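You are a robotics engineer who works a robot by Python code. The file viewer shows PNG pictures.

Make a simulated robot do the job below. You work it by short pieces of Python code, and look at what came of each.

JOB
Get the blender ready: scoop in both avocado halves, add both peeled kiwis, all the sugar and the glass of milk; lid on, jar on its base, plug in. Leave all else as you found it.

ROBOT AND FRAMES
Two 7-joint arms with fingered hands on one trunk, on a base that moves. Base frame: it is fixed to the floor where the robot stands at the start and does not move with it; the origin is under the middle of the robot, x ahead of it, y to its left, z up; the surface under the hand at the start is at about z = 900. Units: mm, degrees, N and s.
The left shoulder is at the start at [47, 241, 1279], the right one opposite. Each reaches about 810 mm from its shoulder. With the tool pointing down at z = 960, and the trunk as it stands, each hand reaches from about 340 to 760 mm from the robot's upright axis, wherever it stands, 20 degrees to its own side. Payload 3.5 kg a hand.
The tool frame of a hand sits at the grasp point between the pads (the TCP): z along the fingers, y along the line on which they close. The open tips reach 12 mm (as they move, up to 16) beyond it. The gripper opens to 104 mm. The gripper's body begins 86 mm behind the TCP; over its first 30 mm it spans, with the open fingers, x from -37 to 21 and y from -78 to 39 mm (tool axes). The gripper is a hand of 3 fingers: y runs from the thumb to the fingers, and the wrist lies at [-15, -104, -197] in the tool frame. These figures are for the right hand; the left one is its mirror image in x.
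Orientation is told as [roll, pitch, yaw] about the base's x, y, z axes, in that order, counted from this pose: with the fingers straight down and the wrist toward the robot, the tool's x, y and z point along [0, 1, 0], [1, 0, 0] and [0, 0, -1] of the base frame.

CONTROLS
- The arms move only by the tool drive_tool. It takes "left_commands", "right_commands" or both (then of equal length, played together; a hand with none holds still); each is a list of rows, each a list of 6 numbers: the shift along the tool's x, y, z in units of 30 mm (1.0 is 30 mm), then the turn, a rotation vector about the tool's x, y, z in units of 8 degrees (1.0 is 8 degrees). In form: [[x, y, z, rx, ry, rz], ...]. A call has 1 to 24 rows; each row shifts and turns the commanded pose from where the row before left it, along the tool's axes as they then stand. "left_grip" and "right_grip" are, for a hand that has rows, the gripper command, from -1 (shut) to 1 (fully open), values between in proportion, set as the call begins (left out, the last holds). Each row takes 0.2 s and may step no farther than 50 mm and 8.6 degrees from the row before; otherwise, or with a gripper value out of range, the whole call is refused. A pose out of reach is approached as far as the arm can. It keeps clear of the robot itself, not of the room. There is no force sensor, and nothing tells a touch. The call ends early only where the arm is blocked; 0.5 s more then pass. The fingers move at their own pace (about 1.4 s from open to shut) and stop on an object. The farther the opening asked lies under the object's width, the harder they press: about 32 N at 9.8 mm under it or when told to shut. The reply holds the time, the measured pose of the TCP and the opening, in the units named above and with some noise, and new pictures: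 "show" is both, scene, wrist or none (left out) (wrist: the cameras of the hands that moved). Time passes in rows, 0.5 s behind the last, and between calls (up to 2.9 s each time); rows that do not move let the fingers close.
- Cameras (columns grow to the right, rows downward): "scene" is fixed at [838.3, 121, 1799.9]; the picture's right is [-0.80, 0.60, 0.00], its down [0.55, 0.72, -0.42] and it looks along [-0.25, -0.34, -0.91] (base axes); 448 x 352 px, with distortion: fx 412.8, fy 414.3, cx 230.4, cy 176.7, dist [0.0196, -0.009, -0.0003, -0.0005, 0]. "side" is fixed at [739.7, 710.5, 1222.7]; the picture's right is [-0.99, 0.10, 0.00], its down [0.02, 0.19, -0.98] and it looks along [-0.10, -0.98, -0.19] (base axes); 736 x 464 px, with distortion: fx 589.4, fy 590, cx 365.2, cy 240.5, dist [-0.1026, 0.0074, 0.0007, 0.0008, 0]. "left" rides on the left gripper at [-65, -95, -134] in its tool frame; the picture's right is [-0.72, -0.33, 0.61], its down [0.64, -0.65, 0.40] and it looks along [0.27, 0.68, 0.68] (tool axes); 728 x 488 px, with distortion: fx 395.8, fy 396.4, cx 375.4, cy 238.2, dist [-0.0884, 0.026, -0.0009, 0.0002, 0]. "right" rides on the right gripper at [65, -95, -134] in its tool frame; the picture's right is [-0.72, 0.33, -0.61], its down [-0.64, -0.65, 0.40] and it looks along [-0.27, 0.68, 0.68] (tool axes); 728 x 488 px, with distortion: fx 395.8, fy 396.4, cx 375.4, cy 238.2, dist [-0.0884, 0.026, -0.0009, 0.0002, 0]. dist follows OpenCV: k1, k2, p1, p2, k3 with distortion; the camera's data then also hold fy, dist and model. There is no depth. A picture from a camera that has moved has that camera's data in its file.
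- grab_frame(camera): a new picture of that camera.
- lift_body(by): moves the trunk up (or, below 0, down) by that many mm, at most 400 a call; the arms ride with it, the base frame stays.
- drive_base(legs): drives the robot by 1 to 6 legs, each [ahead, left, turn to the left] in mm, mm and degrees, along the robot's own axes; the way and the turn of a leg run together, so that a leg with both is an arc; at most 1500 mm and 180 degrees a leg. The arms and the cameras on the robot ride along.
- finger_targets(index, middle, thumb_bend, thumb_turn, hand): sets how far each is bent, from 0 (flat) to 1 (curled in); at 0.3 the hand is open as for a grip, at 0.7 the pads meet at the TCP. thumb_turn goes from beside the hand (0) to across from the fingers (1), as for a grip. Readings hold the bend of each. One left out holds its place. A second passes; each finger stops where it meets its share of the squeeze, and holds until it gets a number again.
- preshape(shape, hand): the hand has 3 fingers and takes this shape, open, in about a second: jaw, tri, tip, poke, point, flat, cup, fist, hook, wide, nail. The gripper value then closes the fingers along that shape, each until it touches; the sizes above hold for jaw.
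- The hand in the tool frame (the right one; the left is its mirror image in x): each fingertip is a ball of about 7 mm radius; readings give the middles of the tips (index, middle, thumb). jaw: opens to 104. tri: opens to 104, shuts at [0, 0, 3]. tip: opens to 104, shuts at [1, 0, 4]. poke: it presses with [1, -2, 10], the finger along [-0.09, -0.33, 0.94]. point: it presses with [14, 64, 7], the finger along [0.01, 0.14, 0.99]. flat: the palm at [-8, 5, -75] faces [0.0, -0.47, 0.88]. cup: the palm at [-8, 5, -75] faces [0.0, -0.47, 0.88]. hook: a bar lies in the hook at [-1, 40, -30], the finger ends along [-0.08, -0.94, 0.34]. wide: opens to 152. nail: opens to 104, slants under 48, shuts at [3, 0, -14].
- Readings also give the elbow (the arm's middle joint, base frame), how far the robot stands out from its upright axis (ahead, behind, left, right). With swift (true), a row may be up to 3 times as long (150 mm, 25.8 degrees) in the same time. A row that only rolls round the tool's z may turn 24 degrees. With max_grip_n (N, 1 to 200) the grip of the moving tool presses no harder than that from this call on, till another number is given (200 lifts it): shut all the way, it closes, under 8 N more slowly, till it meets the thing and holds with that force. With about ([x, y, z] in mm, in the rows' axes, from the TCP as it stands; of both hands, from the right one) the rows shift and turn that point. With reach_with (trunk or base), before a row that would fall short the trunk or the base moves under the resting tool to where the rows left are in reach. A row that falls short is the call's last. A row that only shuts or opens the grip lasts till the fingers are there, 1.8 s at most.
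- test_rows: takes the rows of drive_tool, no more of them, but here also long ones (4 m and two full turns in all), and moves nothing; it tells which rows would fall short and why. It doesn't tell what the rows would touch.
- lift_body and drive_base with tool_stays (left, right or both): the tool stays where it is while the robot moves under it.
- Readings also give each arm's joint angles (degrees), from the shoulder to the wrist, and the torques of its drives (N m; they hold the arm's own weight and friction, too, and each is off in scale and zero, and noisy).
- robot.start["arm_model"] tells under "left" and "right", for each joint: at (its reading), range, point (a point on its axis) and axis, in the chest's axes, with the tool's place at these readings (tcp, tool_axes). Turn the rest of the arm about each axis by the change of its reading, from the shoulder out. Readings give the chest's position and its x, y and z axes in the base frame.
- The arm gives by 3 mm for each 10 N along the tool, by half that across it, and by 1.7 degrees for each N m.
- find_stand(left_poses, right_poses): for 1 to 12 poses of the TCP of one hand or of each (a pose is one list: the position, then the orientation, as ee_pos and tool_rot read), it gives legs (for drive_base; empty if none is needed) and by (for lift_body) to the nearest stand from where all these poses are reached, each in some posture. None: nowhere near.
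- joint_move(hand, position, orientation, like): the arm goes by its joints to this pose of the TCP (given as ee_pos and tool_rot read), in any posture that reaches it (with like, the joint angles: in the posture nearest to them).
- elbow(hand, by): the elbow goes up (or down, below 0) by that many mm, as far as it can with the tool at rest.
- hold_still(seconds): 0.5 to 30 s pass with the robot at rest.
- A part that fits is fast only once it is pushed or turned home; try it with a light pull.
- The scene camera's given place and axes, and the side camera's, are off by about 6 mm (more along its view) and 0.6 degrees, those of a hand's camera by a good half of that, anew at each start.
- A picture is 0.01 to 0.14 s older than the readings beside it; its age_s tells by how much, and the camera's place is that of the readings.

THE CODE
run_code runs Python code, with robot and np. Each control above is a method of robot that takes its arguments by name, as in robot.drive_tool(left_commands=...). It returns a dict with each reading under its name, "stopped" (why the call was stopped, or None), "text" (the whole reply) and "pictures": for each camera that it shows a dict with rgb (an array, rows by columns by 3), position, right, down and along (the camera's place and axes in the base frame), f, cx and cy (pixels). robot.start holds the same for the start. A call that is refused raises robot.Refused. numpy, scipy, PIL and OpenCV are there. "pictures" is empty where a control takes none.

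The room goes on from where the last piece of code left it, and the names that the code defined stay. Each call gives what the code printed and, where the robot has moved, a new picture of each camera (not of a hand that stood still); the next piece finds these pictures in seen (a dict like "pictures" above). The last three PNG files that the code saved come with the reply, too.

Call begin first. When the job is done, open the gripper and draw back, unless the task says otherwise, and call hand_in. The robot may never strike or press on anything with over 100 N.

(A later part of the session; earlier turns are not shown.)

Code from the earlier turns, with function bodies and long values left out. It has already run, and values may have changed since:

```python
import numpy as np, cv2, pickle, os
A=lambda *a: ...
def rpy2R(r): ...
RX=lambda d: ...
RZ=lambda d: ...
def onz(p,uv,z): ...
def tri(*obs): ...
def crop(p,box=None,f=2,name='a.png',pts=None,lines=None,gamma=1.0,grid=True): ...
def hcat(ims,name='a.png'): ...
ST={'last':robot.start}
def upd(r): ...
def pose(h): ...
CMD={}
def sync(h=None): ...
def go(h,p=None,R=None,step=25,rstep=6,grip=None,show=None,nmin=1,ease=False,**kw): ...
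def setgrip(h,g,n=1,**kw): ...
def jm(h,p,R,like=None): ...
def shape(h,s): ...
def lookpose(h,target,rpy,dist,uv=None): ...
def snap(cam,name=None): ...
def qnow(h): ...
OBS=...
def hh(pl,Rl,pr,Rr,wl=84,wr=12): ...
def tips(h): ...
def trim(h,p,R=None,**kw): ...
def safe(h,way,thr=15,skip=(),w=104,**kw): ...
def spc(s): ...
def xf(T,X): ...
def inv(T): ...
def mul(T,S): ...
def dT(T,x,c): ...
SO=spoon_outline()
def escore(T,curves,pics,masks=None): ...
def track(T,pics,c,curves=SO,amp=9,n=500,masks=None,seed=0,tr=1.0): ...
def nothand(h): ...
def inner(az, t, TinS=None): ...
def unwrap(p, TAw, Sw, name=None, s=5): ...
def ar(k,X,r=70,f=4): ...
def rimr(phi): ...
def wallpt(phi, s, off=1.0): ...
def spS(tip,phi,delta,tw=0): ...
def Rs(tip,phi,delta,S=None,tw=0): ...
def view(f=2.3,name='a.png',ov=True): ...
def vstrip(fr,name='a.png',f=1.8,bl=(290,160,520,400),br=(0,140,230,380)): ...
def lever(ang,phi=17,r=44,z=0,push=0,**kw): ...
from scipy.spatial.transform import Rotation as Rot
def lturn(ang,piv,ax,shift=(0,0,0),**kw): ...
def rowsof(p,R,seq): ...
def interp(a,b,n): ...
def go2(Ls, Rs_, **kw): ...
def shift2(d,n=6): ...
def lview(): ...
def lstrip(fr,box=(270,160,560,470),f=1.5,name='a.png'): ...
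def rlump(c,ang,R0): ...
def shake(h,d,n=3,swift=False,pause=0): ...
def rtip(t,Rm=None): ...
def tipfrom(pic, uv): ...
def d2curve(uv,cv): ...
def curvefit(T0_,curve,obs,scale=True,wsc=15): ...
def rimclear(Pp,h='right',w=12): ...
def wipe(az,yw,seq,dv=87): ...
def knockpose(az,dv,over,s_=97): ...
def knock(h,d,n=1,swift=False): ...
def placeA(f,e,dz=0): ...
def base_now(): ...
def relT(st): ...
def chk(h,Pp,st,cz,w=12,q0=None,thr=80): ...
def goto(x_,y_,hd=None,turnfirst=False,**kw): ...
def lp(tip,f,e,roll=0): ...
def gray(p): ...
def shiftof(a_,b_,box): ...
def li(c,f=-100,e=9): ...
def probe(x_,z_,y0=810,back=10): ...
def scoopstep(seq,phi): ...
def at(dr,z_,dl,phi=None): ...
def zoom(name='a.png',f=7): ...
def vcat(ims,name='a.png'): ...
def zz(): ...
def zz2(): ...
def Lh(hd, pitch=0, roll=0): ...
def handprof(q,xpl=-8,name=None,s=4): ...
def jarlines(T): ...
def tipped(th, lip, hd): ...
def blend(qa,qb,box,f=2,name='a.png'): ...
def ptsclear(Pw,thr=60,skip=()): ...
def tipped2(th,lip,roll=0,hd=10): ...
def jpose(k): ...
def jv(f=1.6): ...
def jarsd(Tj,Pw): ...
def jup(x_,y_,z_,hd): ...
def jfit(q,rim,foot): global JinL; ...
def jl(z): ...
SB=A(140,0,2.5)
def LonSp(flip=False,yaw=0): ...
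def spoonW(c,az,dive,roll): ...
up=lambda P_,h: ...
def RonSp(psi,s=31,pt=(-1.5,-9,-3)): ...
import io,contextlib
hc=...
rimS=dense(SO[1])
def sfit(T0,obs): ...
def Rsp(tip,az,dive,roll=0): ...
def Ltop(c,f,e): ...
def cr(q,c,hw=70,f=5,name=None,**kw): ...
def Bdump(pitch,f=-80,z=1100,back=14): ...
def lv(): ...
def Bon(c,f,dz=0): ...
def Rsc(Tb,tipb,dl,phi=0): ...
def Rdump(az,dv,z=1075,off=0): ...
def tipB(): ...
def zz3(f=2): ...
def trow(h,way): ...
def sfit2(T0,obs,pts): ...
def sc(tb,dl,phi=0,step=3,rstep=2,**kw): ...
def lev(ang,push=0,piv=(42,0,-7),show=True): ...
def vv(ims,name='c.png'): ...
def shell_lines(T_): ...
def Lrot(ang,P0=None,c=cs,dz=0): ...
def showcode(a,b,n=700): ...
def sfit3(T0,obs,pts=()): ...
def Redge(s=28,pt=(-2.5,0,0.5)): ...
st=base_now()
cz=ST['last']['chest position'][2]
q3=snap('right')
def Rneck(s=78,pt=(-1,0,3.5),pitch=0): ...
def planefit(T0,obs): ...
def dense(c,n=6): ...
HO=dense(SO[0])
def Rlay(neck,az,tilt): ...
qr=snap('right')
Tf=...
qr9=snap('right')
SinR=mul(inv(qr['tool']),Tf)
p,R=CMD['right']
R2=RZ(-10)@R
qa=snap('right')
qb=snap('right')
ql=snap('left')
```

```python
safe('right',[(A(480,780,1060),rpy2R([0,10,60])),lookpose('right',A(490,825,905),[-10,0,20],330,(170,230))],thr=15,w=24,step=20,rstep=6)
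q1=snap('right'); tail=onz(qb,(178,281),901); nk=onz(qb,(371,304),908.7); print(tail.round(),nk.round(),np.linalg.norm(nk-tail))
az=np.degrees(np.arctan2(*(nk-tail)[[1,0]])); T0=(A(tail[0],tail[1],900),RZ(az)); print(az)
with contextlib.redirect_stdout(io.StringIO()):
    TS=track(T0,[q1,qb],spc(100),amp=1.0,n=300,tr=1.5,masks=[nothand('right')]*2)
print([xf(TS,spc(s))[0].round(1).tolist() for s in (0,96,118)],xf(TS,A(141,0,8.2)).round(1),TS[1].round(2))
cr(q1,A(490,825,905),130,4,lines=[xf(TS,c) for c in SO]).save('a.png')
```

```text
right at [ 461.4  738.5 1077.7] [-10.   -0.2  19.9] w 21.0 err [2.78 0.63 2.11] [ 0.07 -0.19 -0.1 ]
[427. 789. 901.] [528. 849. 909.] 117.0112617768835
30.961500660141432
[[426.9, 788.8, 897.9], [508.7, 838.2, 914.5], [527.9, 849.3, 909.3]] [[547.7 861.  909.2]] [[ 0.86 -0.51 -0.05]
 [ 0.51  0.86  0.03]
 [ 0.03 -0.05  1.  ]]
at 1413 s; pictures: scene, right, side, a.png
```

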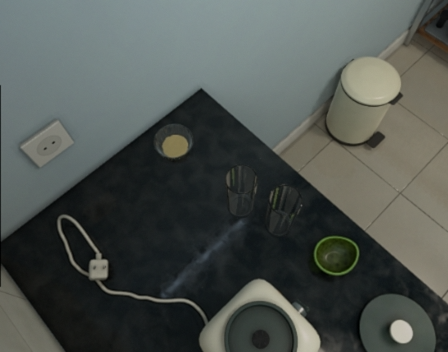

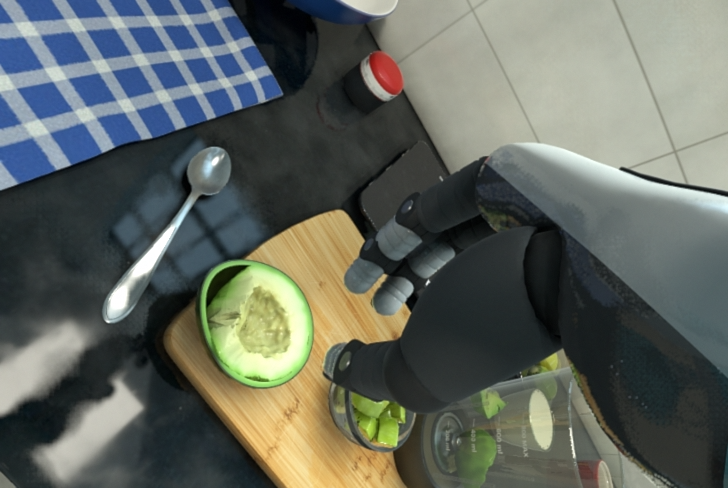

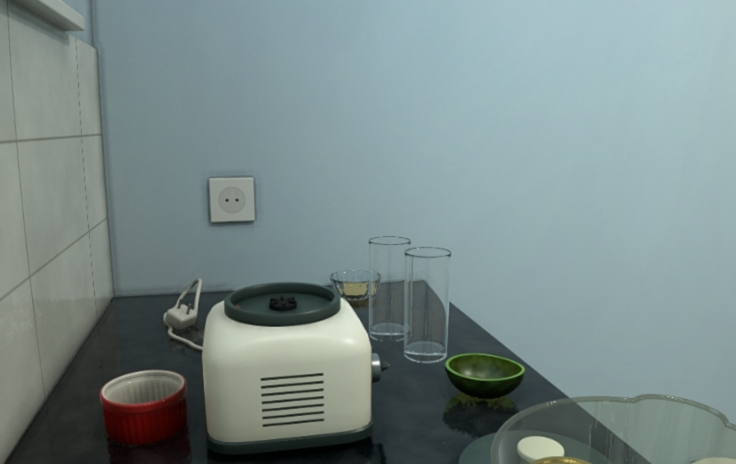

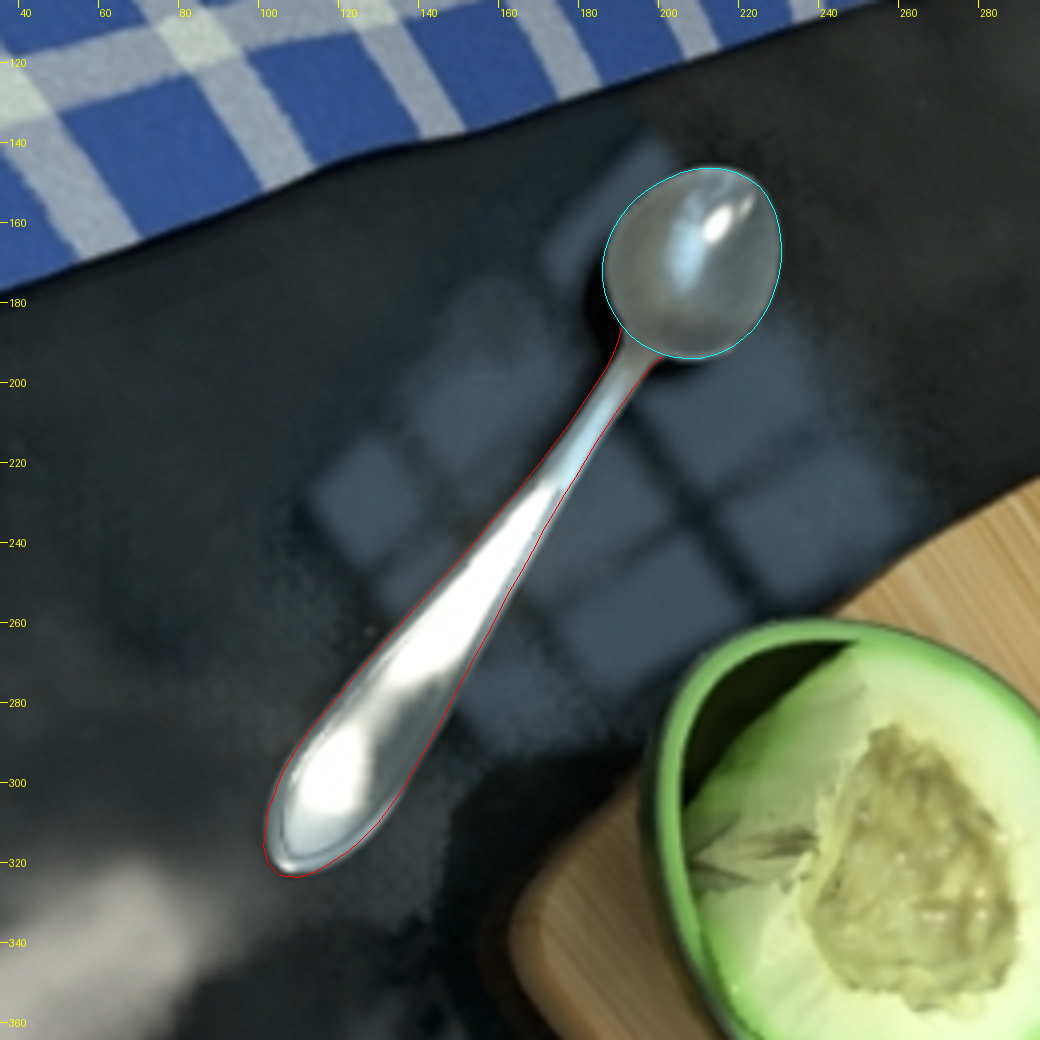

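```python
TS=(A(TS[0][0],TS[0][1],900),RZ(31)); cb=xf(TS,A(140,0,0))[0]
safe('right',[(A(470,640,1130),CMD['right'][1])],thr=15,w=24,step=20)
shape('left','jaw'); setgrip('left',50/52-1,1,max_grip_n=7)
Rl=RZ(-59)@rpy2R([0,4,0]); pl=A(cb[0],cb[1],913)
way=[(A(510,920,1060),RZ(-30)@rpy2R([-20,0,0])),(pl+A(0,0,60),Rl)]
print(trow('left',way+[(pl,Rl)]),chk('left',(pl,Rl),st,cz,w=50,q0=A(74,41,-92,90,78,-38,-6)),hh(pl,Rl,*pose('right')))
safe('left',way,thr=15,w=50,step=18); go('left',pl+A(0,0,14),Rl,step=8); trim('left',pl+A(0,0,6),nmin=2)
ql=snap('left'); print(tips('left'))
crop(ql,(280,160,728,420),3,'a.png',gamma=.7,lines=[xf(TS,c) for c in SO],pts=tips('left'))
```

```text
right at [ 471.5  640.8 1129.6] [-10.1   0.   19.9] w 21.0 err [ 1.5  0.8 -0.4] [-0.09 -0.03 -0.1 ]
left at [ 456.   977.  1113.2] [-57.8 -14.6  -1.8] w 49.6 err [-0.2  1.8  0.2] [-0.87  0.03  0.17]
every row is in reach
left fingertips at the last pose, as now bent (base frame): [[558.0, 830.0, 908.0], [574.0, 837.0, 908.0], [530.0, 887.0, 913.0]] ([73, 14, -93, 64, 81, -42, -10], 0.1, {'counter': (-7, 'hand8'), 'avoB': (44, 'hand6')}) (212, 'hand4', 'hand7')
Traceback (most recent call last):
  File "code360", line 7, in <module>
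    safe('left',way,thr=15,w=50,step=18); go('left',pl+A(0,0,14),Rl,step=8); trim('left',pl+A(0,0,6),nmin=2)
    ~~~~^^^^^^^^^^^^^^^^^^^^^^^^^^^^^^^^
  File "code44", line 10, in safe
    if bad or worst>3: raise RuntimeError('unsafe %s ikerr %.1f q %s'%(bad,worst,np.round(q)))
                       ^^^^^^^^^^^^^^^^^^^^^^^^^^^^^^^^^^^^^^^^^^^^^^^^^^^^^^^^^^^^^^^^^^^^^^^
RuntimeError: unsafe {} ikerr 4.0 q [ 105.    3. -142.   70.  149.  -18.  -31.]
at 1417 s; pictures: scene, right, left, side
```

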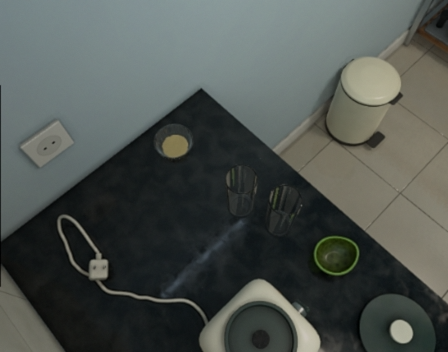

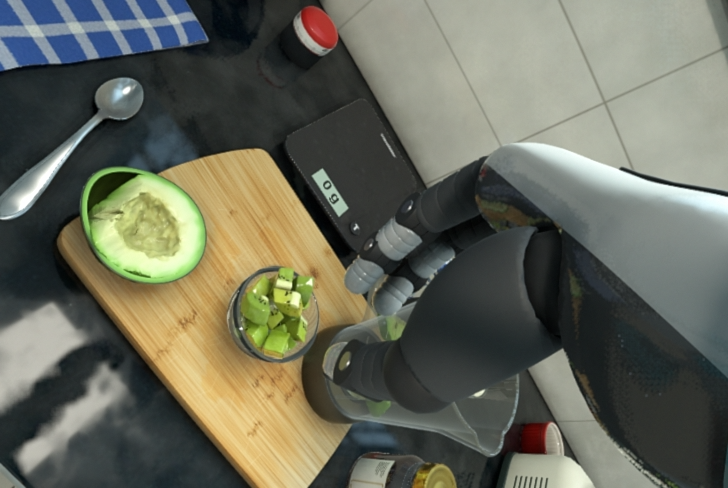

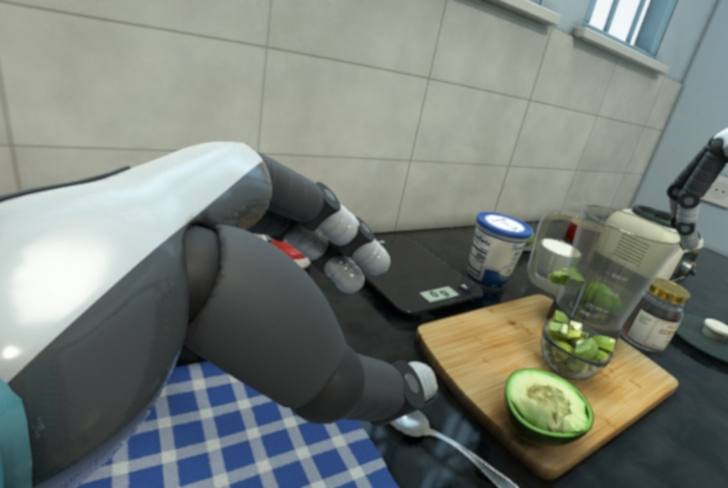

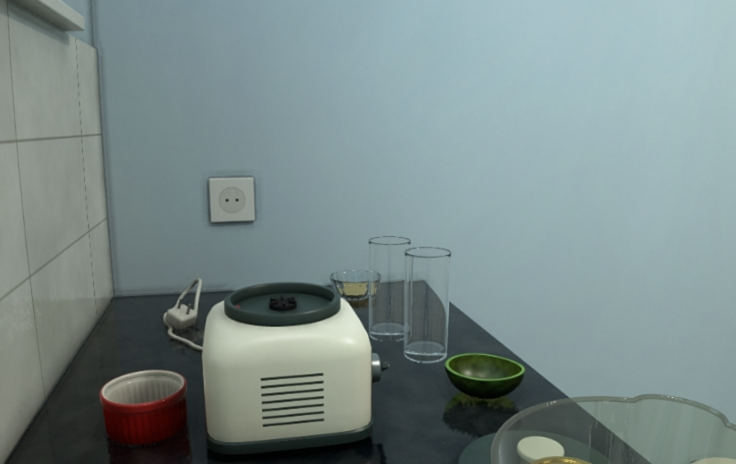

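```python
Rl=RZ(-59)@rpy2R([0,-7,0]); pl=A(cb[0],cb[1],913.2)
print(chk('left',(pl,Rl),st,cz,w=50,q0=A(74,41,-92,90,78,-38,-6)))
jm('left',A(520,900,1075),Rl,like=[78,25,-90,80,80,-50,-5]); sync('left')
safe('left',[(pl+A(0,0,60),Rl)],thr=15,w=50,step=18); go('left',pl+A(0,0,14),Rl,step=8); trim('left',pl+A(0,0,6),nmin=2)
ql=snap('left'); print(tips('left'))
crop(ql,(280,160,728,420),3,'a.png',gamma=.7,lines=[xf(TS,c) for c in SO],pts=tips('left'))
```

```text
([69, 21, -91, 71, 80, -30, -12], 0.0, {'counter': (-2, 'hand11'), 'avoB': (47, 'hand6')})
left [519.4, 900.0, 1075.8] [-0.1, -7.1, -59.1] w 50.0 q [75.9, 34.4, -74.3, 95.5, 76.8, -52.7, -1.0] elb [298.2, 1239.7, 1235.0]
t 1419.3 base [1.3, 851.1, -0.1] chest [23.3, 851.3, 1306.8]
left at [547.9 861.2 973.5] [ -0.1  -7.1 -59.1] w 50.0 err [0.91 0.36 0.3 ] [-0.14  0.03 -0.11]
left at [549.2 860.8 926.4] [ -0.1  -7.1 -59.2] w 50.0 err [ 2.21 -0.04 -0.8 ] [-0.14  0.03 -0.21]
left at [546.6 860.9 919.8] [ -0.1  -7.1 -59.2] w 50.0 err [ 1.82  0.02 -0.2 ] [-0.14  0.03 -0.21]
[[557.51 829.5  919.74]
 [573.04 838.02 919.48]
 [530.3  888.63 912.67]]
at 1424 s; pictures: scene, left, side, a.png
```

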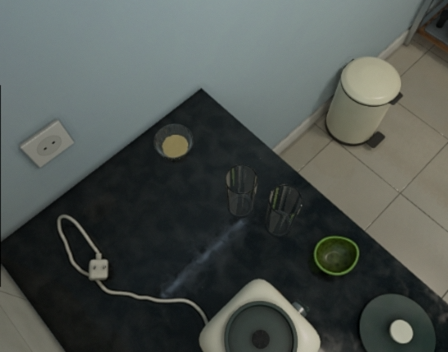

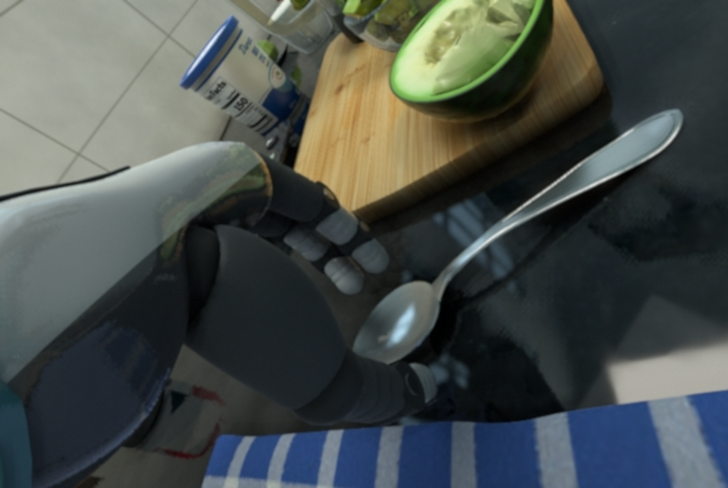

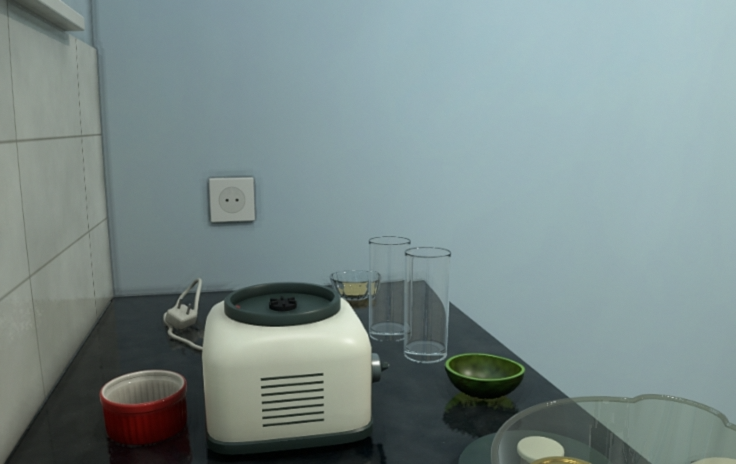

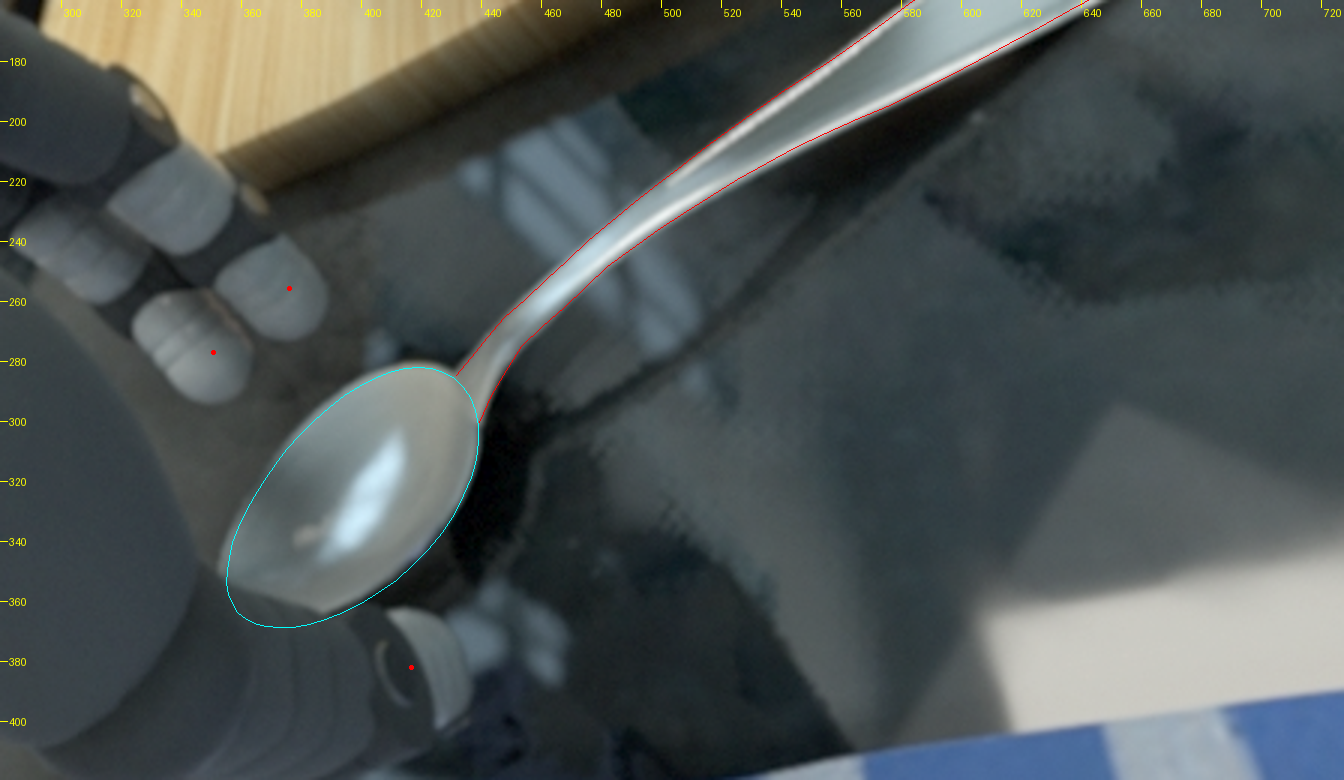

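```python
Rl=RZ(-59)@rpy2R([0,-5,0]); p,_=CMD['left']; go('left',p+A(0.3,-0.5,-6.3),Rl,step=3); print(tips('left').round(1))
qs=[]
setgrip('left',-1,1,max_grip_n=7); qs.append(snap('left'))
for i in range(2):
    r=upd(robot.hold_still(seconds=1.5)); print(r['left_gripper_width'],r['left_fingertips']); qs.append(snap('left'))
hcat([crop(q,(280,80,728,420),1.3,None,gamma=.6) for q in qs],'a.png')
```

```text
left at [546.5 859.6 914.4] [  0.4  -5.1 -58.9] w 50.2 err [ 1.42 -0.78  0.7 ] [ 0.12 -0.39  0.14]
[[557.6 828.3 913.1]
 [573.1 836.9 913. ]
 [530.  887.5 908.4]]
left at [546.1 859.5 914.6] [  0.4  -5.1 -58.9] w 28.1 err [ 1.02 -0.88  0.9 ] [ 0.12 -0.39  0.14]
12.0 [[-5.8, 4.7, 1.7], [10.5, 10.0, 2.5], [-0.8, -11.4, 1.3]]
5.4 [[-5.1, 3.3, 3.3], [10.4, 7.5, 4.0], [0.0, -9.8, 2.0]]
at 1429 s; pictures: scene, left, side, a.png
```

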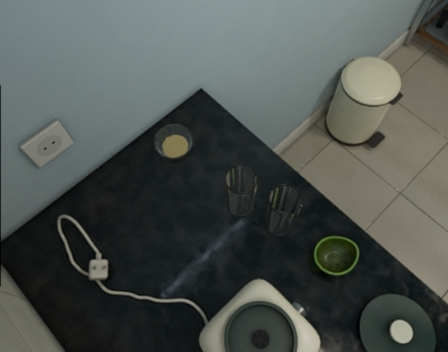

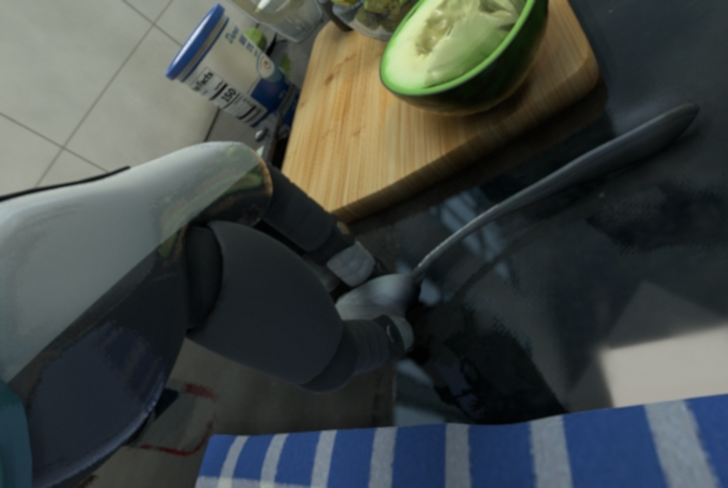

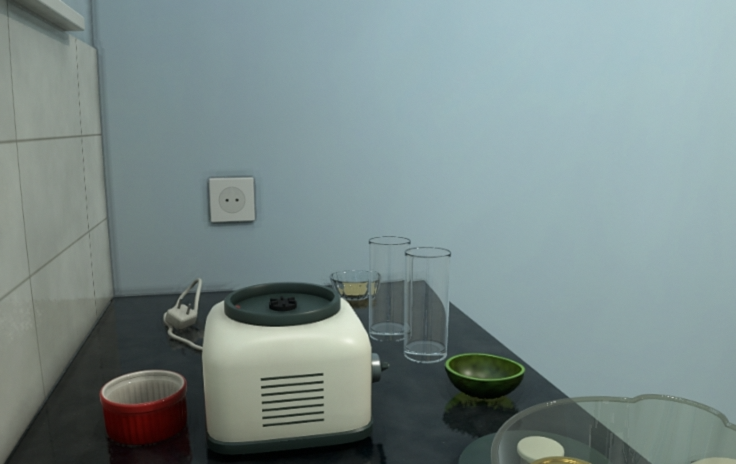

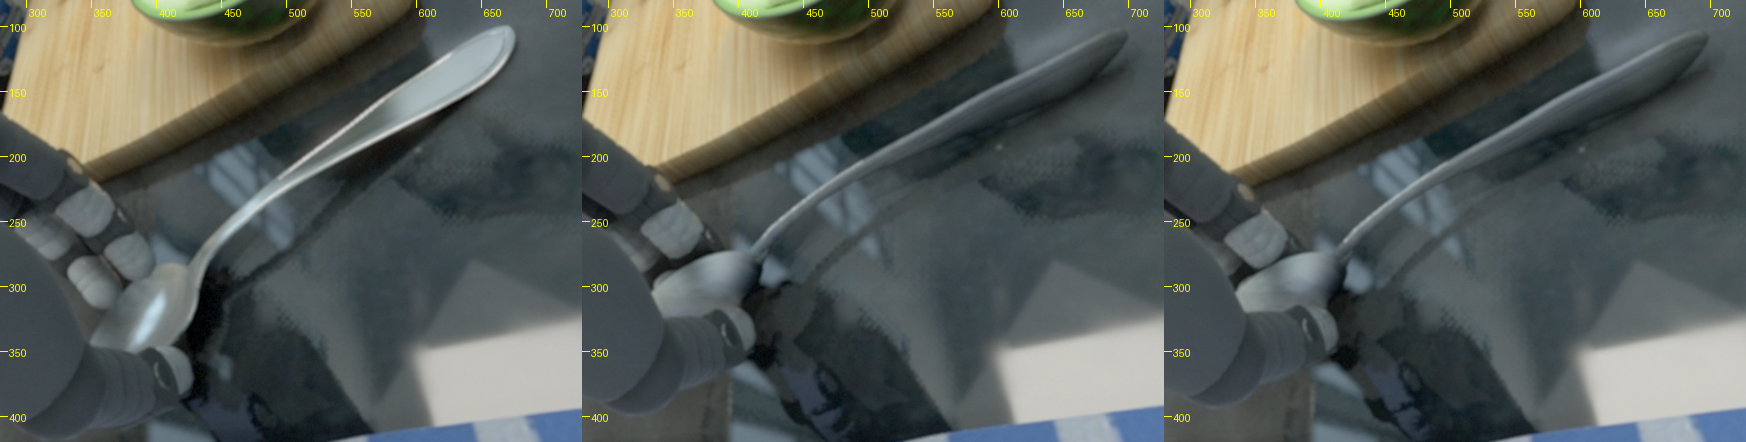

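```python
setgrip('left',-1,1,max_grip_n=10)
p,R=CMD['left']; go('left',p+A(0,0,12),R,step=3); qa=snap('left'); go('left',p+A(0,15,70),R,step=8); qb=snap('left'); print(ST['last']['left_gripper_width'],ST['last']['left_fingertips'])
hcat([crop(q,(280,40,728,420),1.5,None,gamma=.6) for q in (qa,qb)],'a.png')
Tq=(A(510,737,953),RZ(-128)); stS=(-19.4,713.1,-9.9)
for psi in (10,22,43):
    TinR_=inv(RonSp(psi,28,(0,0,3.2))); q_=A(60,15,-70,110,-10,-60,30)
    for t,d in (((43,0,-6),102),((35,0,-20),82),((22.6,0,-28),62),((0,0,-32),40),((-15,0,-28),28)):
        P_=mul(mul(Tq,spS(t,0,d)),inv(TinR_)); r_=chk('right',P_,stS,1308,w=5,q0=A(q_)); q_=r_[0]; print(psi,d,xf(P_,A(-15,-104,-197))[0].round(),r_)
```

```text
left at [546.8 860.1 914. ] [  0.4  -5.1 -58.9] w 3.9 err [ 1.72 -0.28  0.3 ] [ 0.12 -0.39  0.14]
left at [546.8 860.4 926.5] [  0.4  -5.  -58.9] w 3.3 err [1.72 0.02 0.8 ] [ 0.21 -0.34  0.13]
left at [545.9 876.2 983.5] [  0.4  -5.1 -58.9] w 4.1 err [ 0.82  0.82 -0.2 ] [ 0.12 -0.39  0.14]
4.1 [[-6.1, 2.5, 3.4], [10.2, 6.6, 3.8], [-1.7, -10.0, 2.5]]
10 102 [ 283.  762. 1137.] ([64, -6, -95, 90, -21, -88, 6], 0.0, {})
10 82 [ 250.  721. 1085.] ([58, 2, -100, 97, -40, -90, 26], 0.0, {})
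10 62 [ 231.  696. 1021.] ([51, 6, -104, 93, -59, -94, 48], 0.0, {'counter': (48, 'hand12'), 'kbowl': (75, 'hand8')})
10 40 [231. 696. 942.] ([43, 2, -105, 75, -74, -101, 77], 0.1, {'counter': (13, 'hand12'), 'kbowl': (59, 'hand8'), 'avoB': (67, 'hand11')})
10 28 [240. 708. 903.] ([39, -5, -104, 58, -78, -105, 95], 0.0, {'counter': (-3, 'hand12'), 'kbowl': (54, 'hand8'), 'avoB': (55, 'hand11')})
22 102 [ 295.  754. 1176.] ([66, -5, -89, 93, -9, -88, 7], 0.0, {})
22 82 [ 254.  702. 1122.] ([59, 6, -94, 104, -30, -86, 26], 0.0, {})
22 62 [ 227.  668. 1052.] ([51, 12, -99, 103, -54, -84, 50], 0.0, {'counter': (79, 'hand12'), 'kbowl': (75, 'hand8')})
22 40 [221. 660. 961.] ([43, 11, -102, 87, -75, -89, 80], 0.2, {'counter': (39, 'hand12'), 'kbowl': (58, 'hand8'), 'avoB': (68, 'hand11')})
22 28 [229. 669. 915.] ([39, 5, -102, 72, -82, -95, 98], 0.0, {'counter': (23, 'hand12'), 'kbowl': (54, 'hand8'), 'avoB': (56, 'hand11')})
43 102 [ 330.  728. 1235.] ([71, -2, -81, 94, 14, -84, 10], 0.0, {})
43 82 [ 277.  660. 1178.] ([61, 13, -84, 112, -8, -76, 27], 0.0, {})
43 62 [ 240.  612. 1097.] ([47, 23, -86, 115, -40, -63, 49], 0.2, {'kbowl': (74, 'hand8')})
43 40 [225. 593. 990.] ([34, 24, -86, 100, -81, -59, 90], 0.1, {'counter': (77, 'hand9'), 'kbowl': (58, 'hand8'), 'avoB': (68, 'hand11')})
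43 28 [229. 598. 932.] ([32, 19, -87, 85, -96, -68, 111], 0.0, {'counter': (44, 'hand9'), 'kbowl': (53, 'hand8'), 'avoB': (56, 'hand8')})
at 1433 s; pictures: scene, left, side, a.png
```

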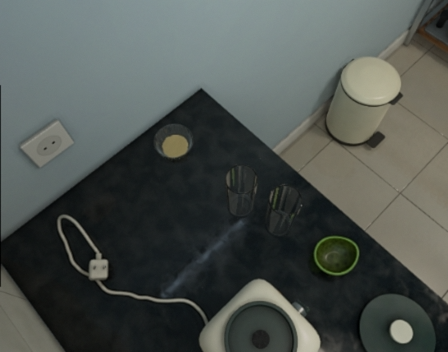

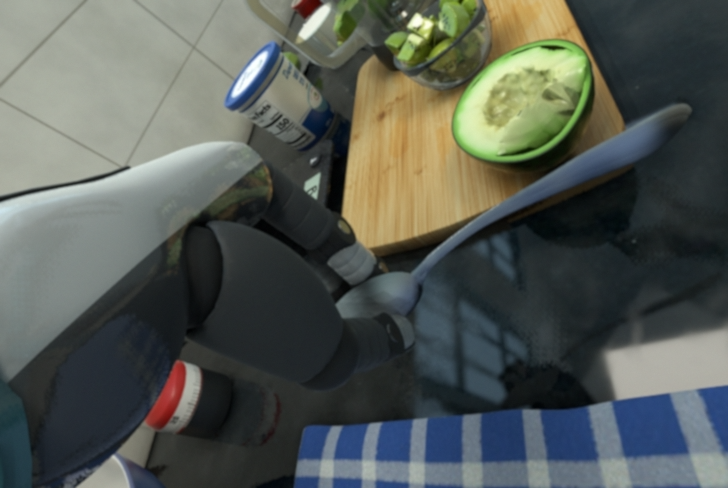

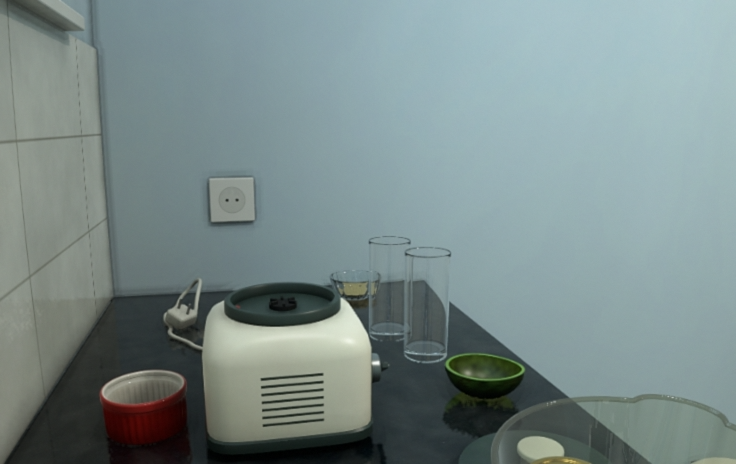

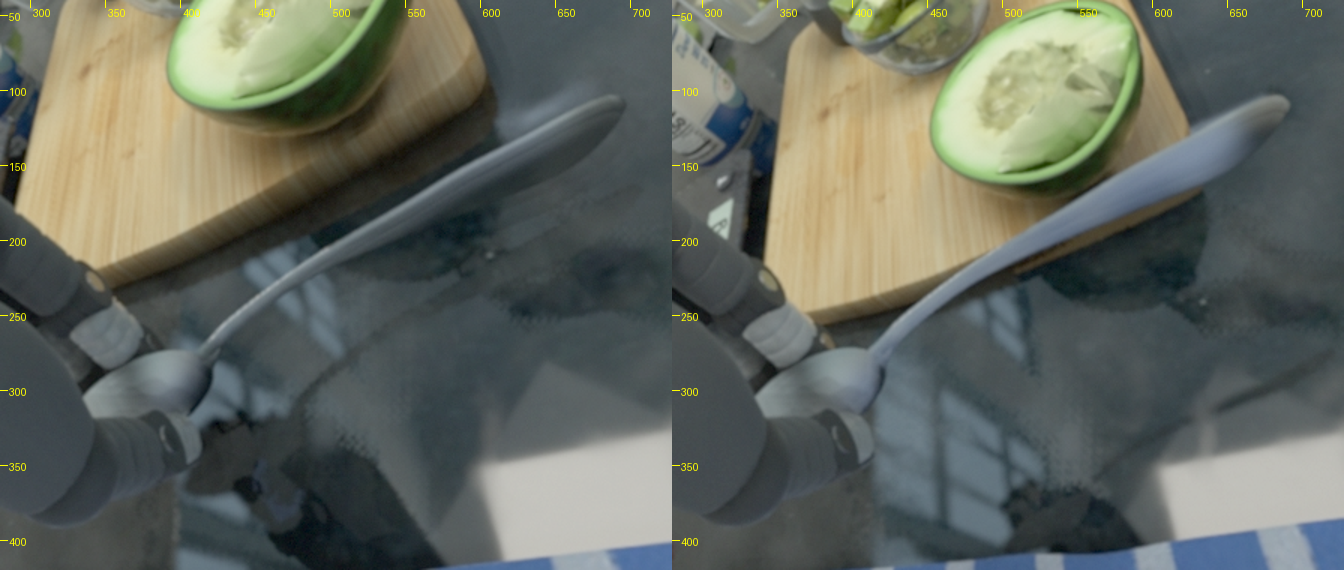

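```python
SpL=inv(LonSp()); SpL=(SpL[0]+A(0,0,-4),SpL[1])
Ts=spoonW((560,925,1060),62,35,35); pl=mul(Ts,inv(SpL))
for psi in (22,28,35):
    pr=mul(Ts,RonSp(psi,28,(0,0,3.2))); print(psi,hh(*pl,*pr,5,30),chk('right',pr,st,cz,w=30,q0=qnow('right')))
print(chk('left',pl,st,cz,w=5,q0=qnow('left')),chk('left',pl,st,cz,w=5,q0=A(28,60,-53,108,100,30,-3)))
way=[(A(550,910,1060),CMD['left'][1]),pl]; print(trow('left',way))
pr=mul(Ts,RonSp(28,28,(0,0,3.2))); pre=(pr[0]-pr[1][:,2]*45-Ts[1][:,0]*45,pr[1]); print(trow('right',[pre,pr]))
```

```text
22 (-25, 'hand12', 'hand12') ([107, -12, -129, 102, 31, -112, 125], 0.0, {})
28 (-14, 'hand12', 'hand12') ([73, 7, -97, 107, -19, -112, 84], 0.1, {})
35 (2, 'hand12', 'hand12') ([79, 11, -103, 112, -13, -109, 95], 0.0, {})
([15, 19, -25, 103, 14, -14, 44], 0.0, {'rack0': (40, 'fore0.6'), 'rack1': (73, 'hand0')}) ([40, 40, -65, 103, 128, 29, -43], 0.1, {'rack0': (38, 'fore0.6'), 'rack1': (64, 'fore0.8')})
every row is in reach
left fingertips at the last pose, as now bent (base frame): [[562.0, 917.0, 1064.0], [572.0, 928.0, 1057.0], [554.0, 919.0, 1053.0]]
every row is in reach
right fingertips at the last pose, as now bent (base frame): [[533.0, 854.0, 1138.0], [530.0, 837.0, 1141.0], [506.0, 846.0, 1111.0]]
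at 1433 s; pictures: scene, side
```

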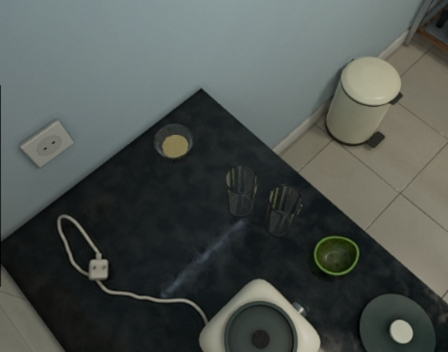

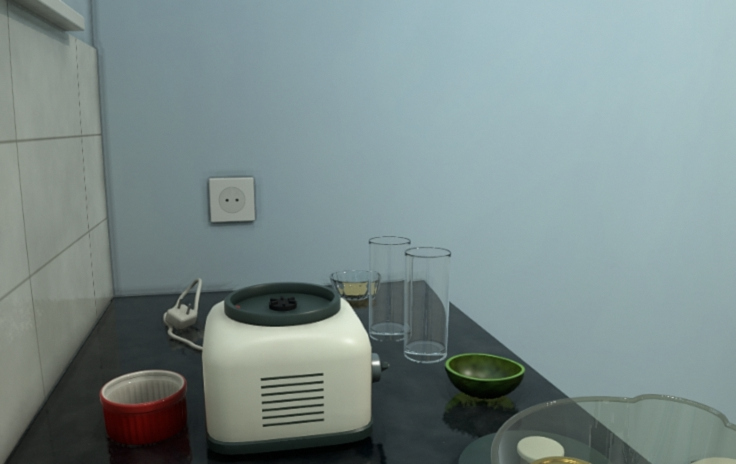

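```python
Ts=spoonW((560,915,1075),62,35,35); pl=mul(Ts,inv(SpL))
safe('left',[(A(550,905,1075),CMD['left'][1]),pl],thr=15,w=5,step=12,rstep=4,ease=True); print(ST['last']['left_joint torques'],ST['last']['left_fingertips'],qnow('left'))
pr=mul(Ts,RonSp(43,28,(0,0,3.2))); pre=(pr[0]-pr[1][:,2]*30-Ts[1][:,0]*60,pr[1])
shape('right','tri'); setgrip('right',36/52-1,1)
safe('right',[pre],thr=15,w=36,step=18,rstep=5); print(hh(*pose('left'),*pose('right')))
qr=snap('right'); ql=snap('left'); best=None; ms=[nothand('right'),nothand('left')]
for ro in (-20,0,20):
    T0=dT(mul(ql['tool'],SpL),A(0,0,0,0,0,0),spc(140)); Rn=T0[1]@RX(ro); T0=(xf(T0,spc(118))[0]-Rn@spc(118),Rn)
    with contextlib.redirect_stdout(io.StringIO()):
        Tt=track(T0,[qr,ql],spc(140),amp=7,n=300,tr=1.5,masks=ms)
    s=escore(Tt,SO,[qr,ql],ms); print(ro,round(s,2))
    if best is None or s>best[0]: best=(s,Tt)
T2=best[1]; ln=[xf(T2,c) for c in SO]
hcat([crop(qr,(40,200,380,420),2.6,None,gamma=.7,lines=ln),crop(ql,(330,40,728,380),1.7,None,gamma=.7,lines=ln)],'a.png')
```

```text
left at [ 560.4  912.5 1076.3] [-50.7 -42.1  11.5] w 4.1 err [ 0.6  -0.38  0.62] [-0.03  0.04  0.16]
[8.58, 0.35, 3.04, 5.17, -0.1, 1.05, -0.05] [[-5.9, 4.4, 3.1], [10.2, 6.6, 3.8], [-1.0, -8.3, 1.6]] [ 16.7  17.2 -25.9 104.3  10.1 -16.7  46.6]
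right at [ 471.5  641.  1129.6] [-10.1   0.2  19.8] w 35.6 err [ 1.5  1.  -0.4] [-0.16  0.15 -0.2 ]
right at [ 469.6  790.7 1195.4] [ -0.6 -49.5   1.4] w 36.1 err [ 0.16  0.22 -0.55] [-0.25  0.34  0.11]
(104, 'hand12', 'hand12')
-20 5.68
0 7.42
20 7.24
at 1448 s; pictures: scene, right, left, side, a.png
```

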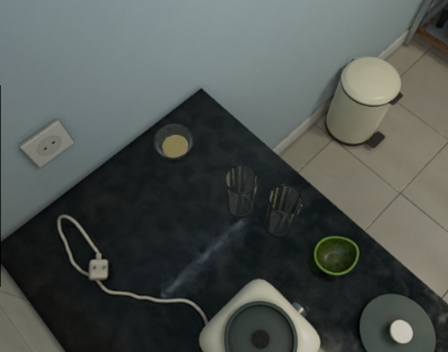

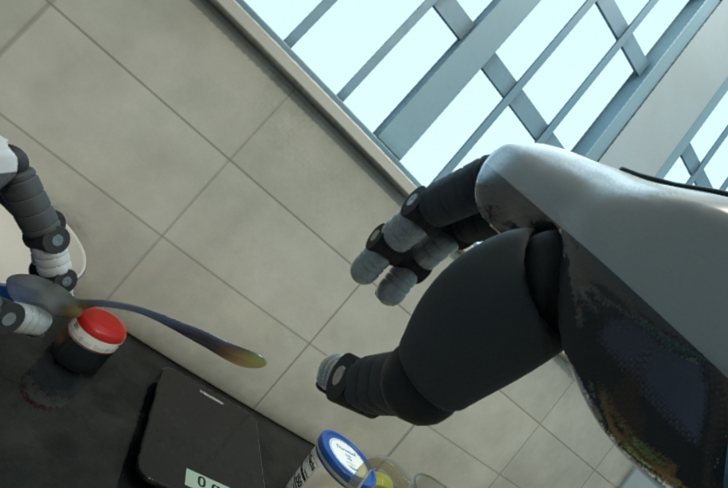

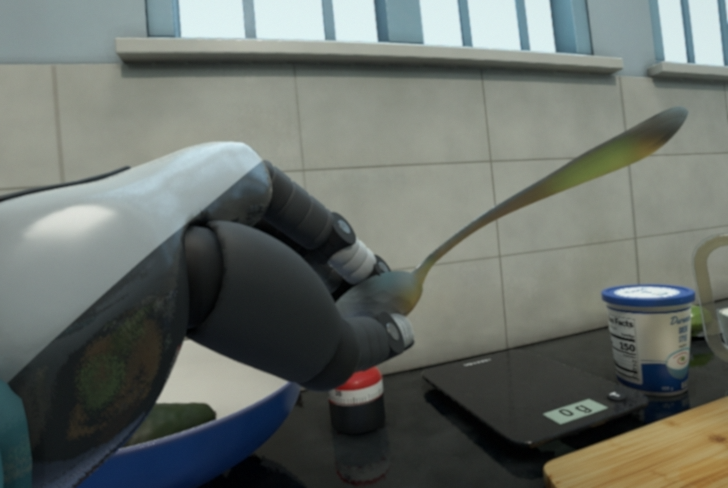

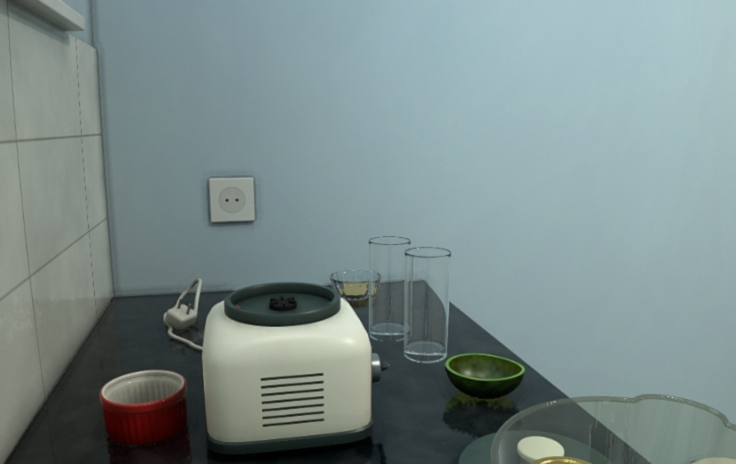

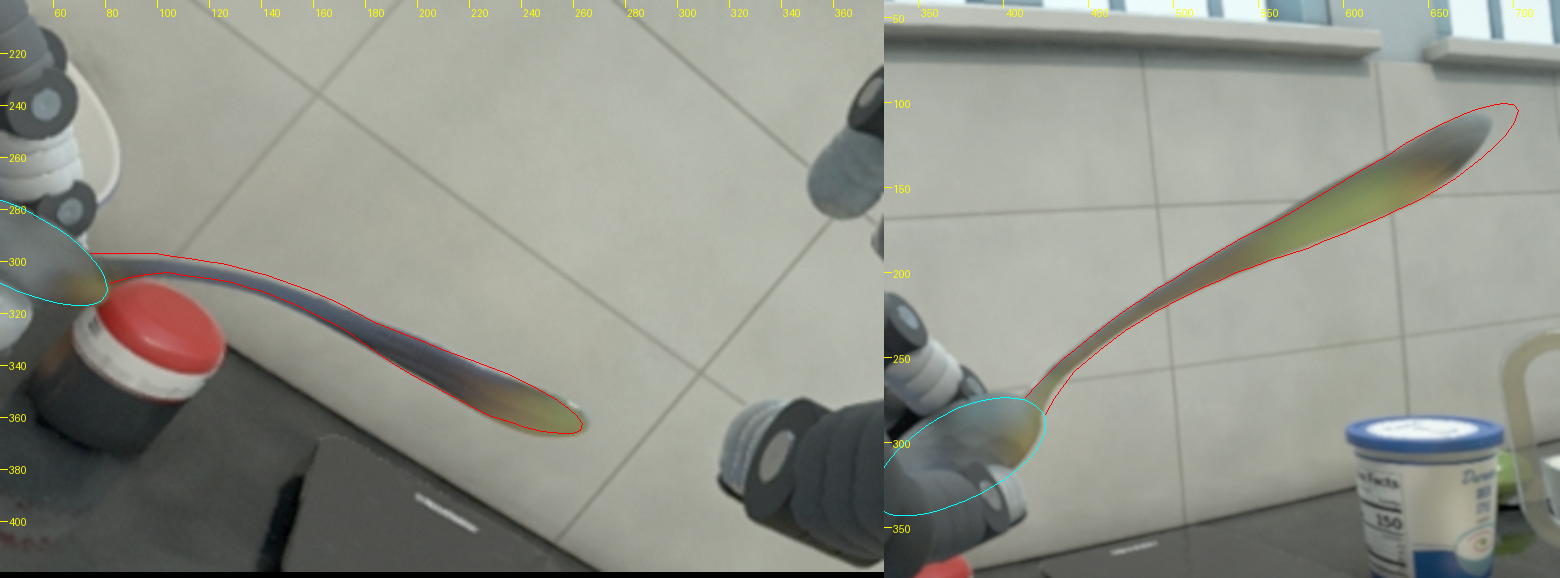

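```python
T2=sfit3(T2,[(qr,hc,[(100,303),(140,311),(180,327),(220,346)]),(ql,hc,[(440,252),(480,222),(540,187),(600,159)]),(qr,rimS,[(7,281),(20,274.5),(45,280),(65,291)])],[(qr,spc(0),(266,362)),(ql,spc(0),(686,110)),(qr,A(117.7,0,8.7),(78,306)),(ql,A(117.7,0,8.7),(419,280))])
with contextlib.redirect_stdout(io.StringIO()):
    T2=track(T2,[qr,ql],spc(80),amp=2,n=250,tr=0.5,masks=ms)
SpL=mul(inv(ql['tool']),T2); print(SpL[1].round(2),xf(SpL,SB).round(1),escore(T2,SO,[qr,ql],ms))
ln=[xf(T2,c) for c in SO]
hcat([crop(qr,(0,200,340,420),2.6,None,gamma=.7,lines=ln),crop(ql,(330,40,728,380),1.7,None,gamma=.7,lines=ln)],'a.png')
def RonSp2(psi,s,ro,pt=(0,0,3.2)):
    G=RonSp(psi,s,pt); c=A(s,0,np.interp(s,[22,30,46],[3.29,4.67,7.8])-0.5); t=A(np.cos(np.radians(10.5)),0,np.sin(np.radians(10.5))); Rr=Rot.from_rotvec(t*np.radians(ro)).as_matrix()
    return (c+Rr@(G[0]-c),Rr@G[1])
for psi in (20,25,30,35):
    print(psi,[(ro,hh(*pose('left'),*mul(T2,RonSp2(psi,24,ro)),5,30)[0]) for ro in (-25,-15,0,15,25)])
```

```text
[ 5.1 -0.4 -0.6 -1.2 -0.3  2.3] 2.04
[[ 0.99 -0.09 -0.05]
 [ 0.06  0.1   0.99]
 [-0.08 -0.99  0.1 ]] [[-1.7 -3.8 -5. ]] 7.386788508516196
20 [(-25, 7), (-15, -19), (0, -11), (15, 32), (25, 62)]
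25 [(-25, 13), (-15, -9), (0, -2), (15, 37), (25, 66)]
30 [(-25, 21), (-15, 3), (0, 8), (15, 43), (25, 70)]
35 [(-25, 31), (-15, 16), (0, 19), (15, 49), (25, 75)]
at 1448 s; pictures: a.png
```

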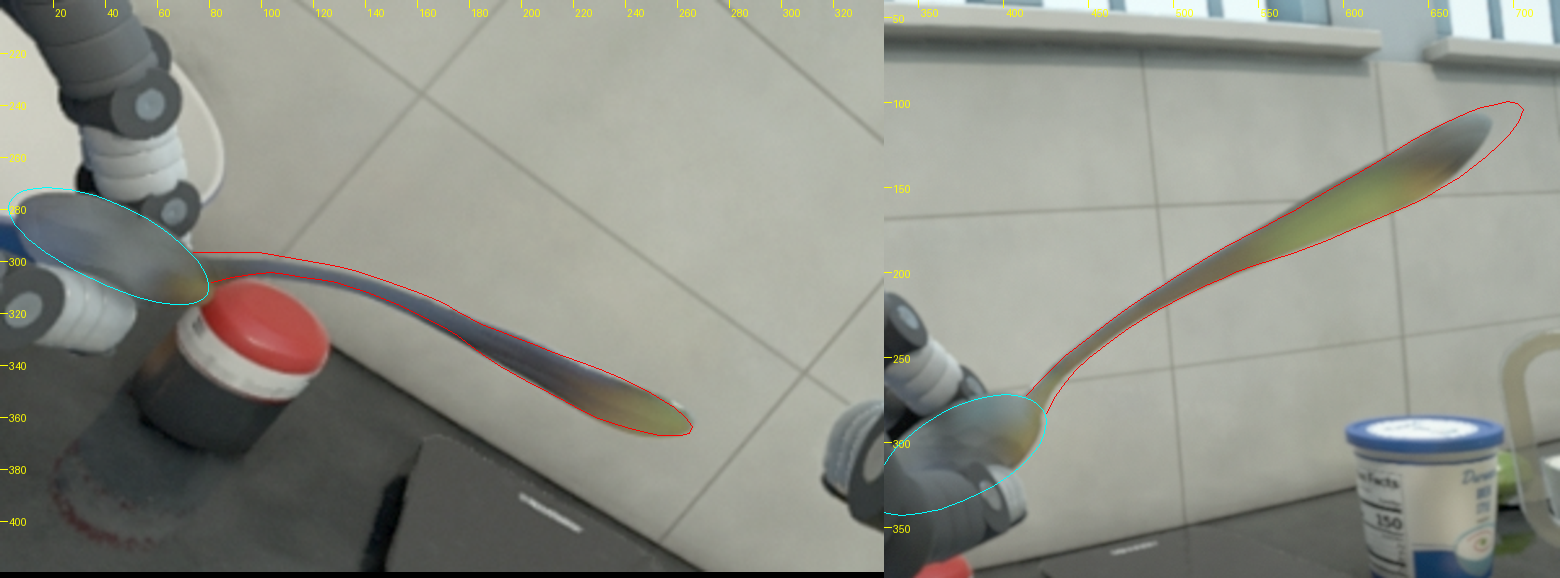

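```python
t1,r1=tri((qr,(266,362)),(ql,(686,110))); n1,r2=tri((qr,(78,306)),(ql,(419,280))); print(t1.round(1),r1,n1.round(1),r2,np.linalg.norm(t1-n1))
T3=sfit3(T2,[(qr,HO,[(100,299.5),(140,306),(200,331),(240,348),(100,306),(140,314),(200,342),(230,361),(250,367)]),(ql,HO,[(450,239),(500,206),(560,170),(620,135),(660,112),(460,242),(520,204),(580,183),(640,160),(675,133)]),(qr,rimS,[(7,281),(20,274.5),(45,280),(65,291)]),(ql,rimS,[(365,282),(385,274),(405,273)])],[(qr,spc(0),(266,362)),(ql,spc(0),(686,110))])
ln=[xf(T3,c) for c in SO]; SpL=mul(inv(ql['tool']),T3); print(SpL[1].round(2),xf(SpL,SB).round(1))
hcat([crop(qr,(0,200,340,420),2.6,None,gamma=.7,lines=ln),crop(ql,(330,40,728,380),1.7,None,gamma=.7,lines=ln)],'a.png')
for psi in (20,25,30,35):
    print(psi,[(ro,hh(*pose('left'),*mul(T3,RonSp2(psi,24,ro)),5,30)[0]) for ro in (-25,-15,0,8,15,25)])
```

```text
[ 506.1  803.8 1145.8] [1.1, 1.1] [ 551.7  896.5 1091.4] [0.6, 0.6] 116.73440018199311
[ 4.5 -0.5 -1.  -0.6 -0.2  0.5] 2.58
[[ 1.   -0.08 -0.04]
 [ 0.05  0.09  0.99]
 [-0.08 -0.99  0.09]] [[ 0.2 -1.9 -1.4]]
20 [(-25, 8), (-15, -20), (0, -14), (8, 9), (15, 30), (25, 60)]
25 [(-25, 14), (-15, -10), (0, -5), (8, 15), (15, 34), (25, 64)]
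30 [(-25, 22), (-15, 2), (0, 5), (8, 22), (15, 40), (25, 68)]
35 [(-25, 32), (-15, 15), (0, 17), (8, 31), (15, 47), (25, 73)]
at 1448 s; pictures: a.png
```

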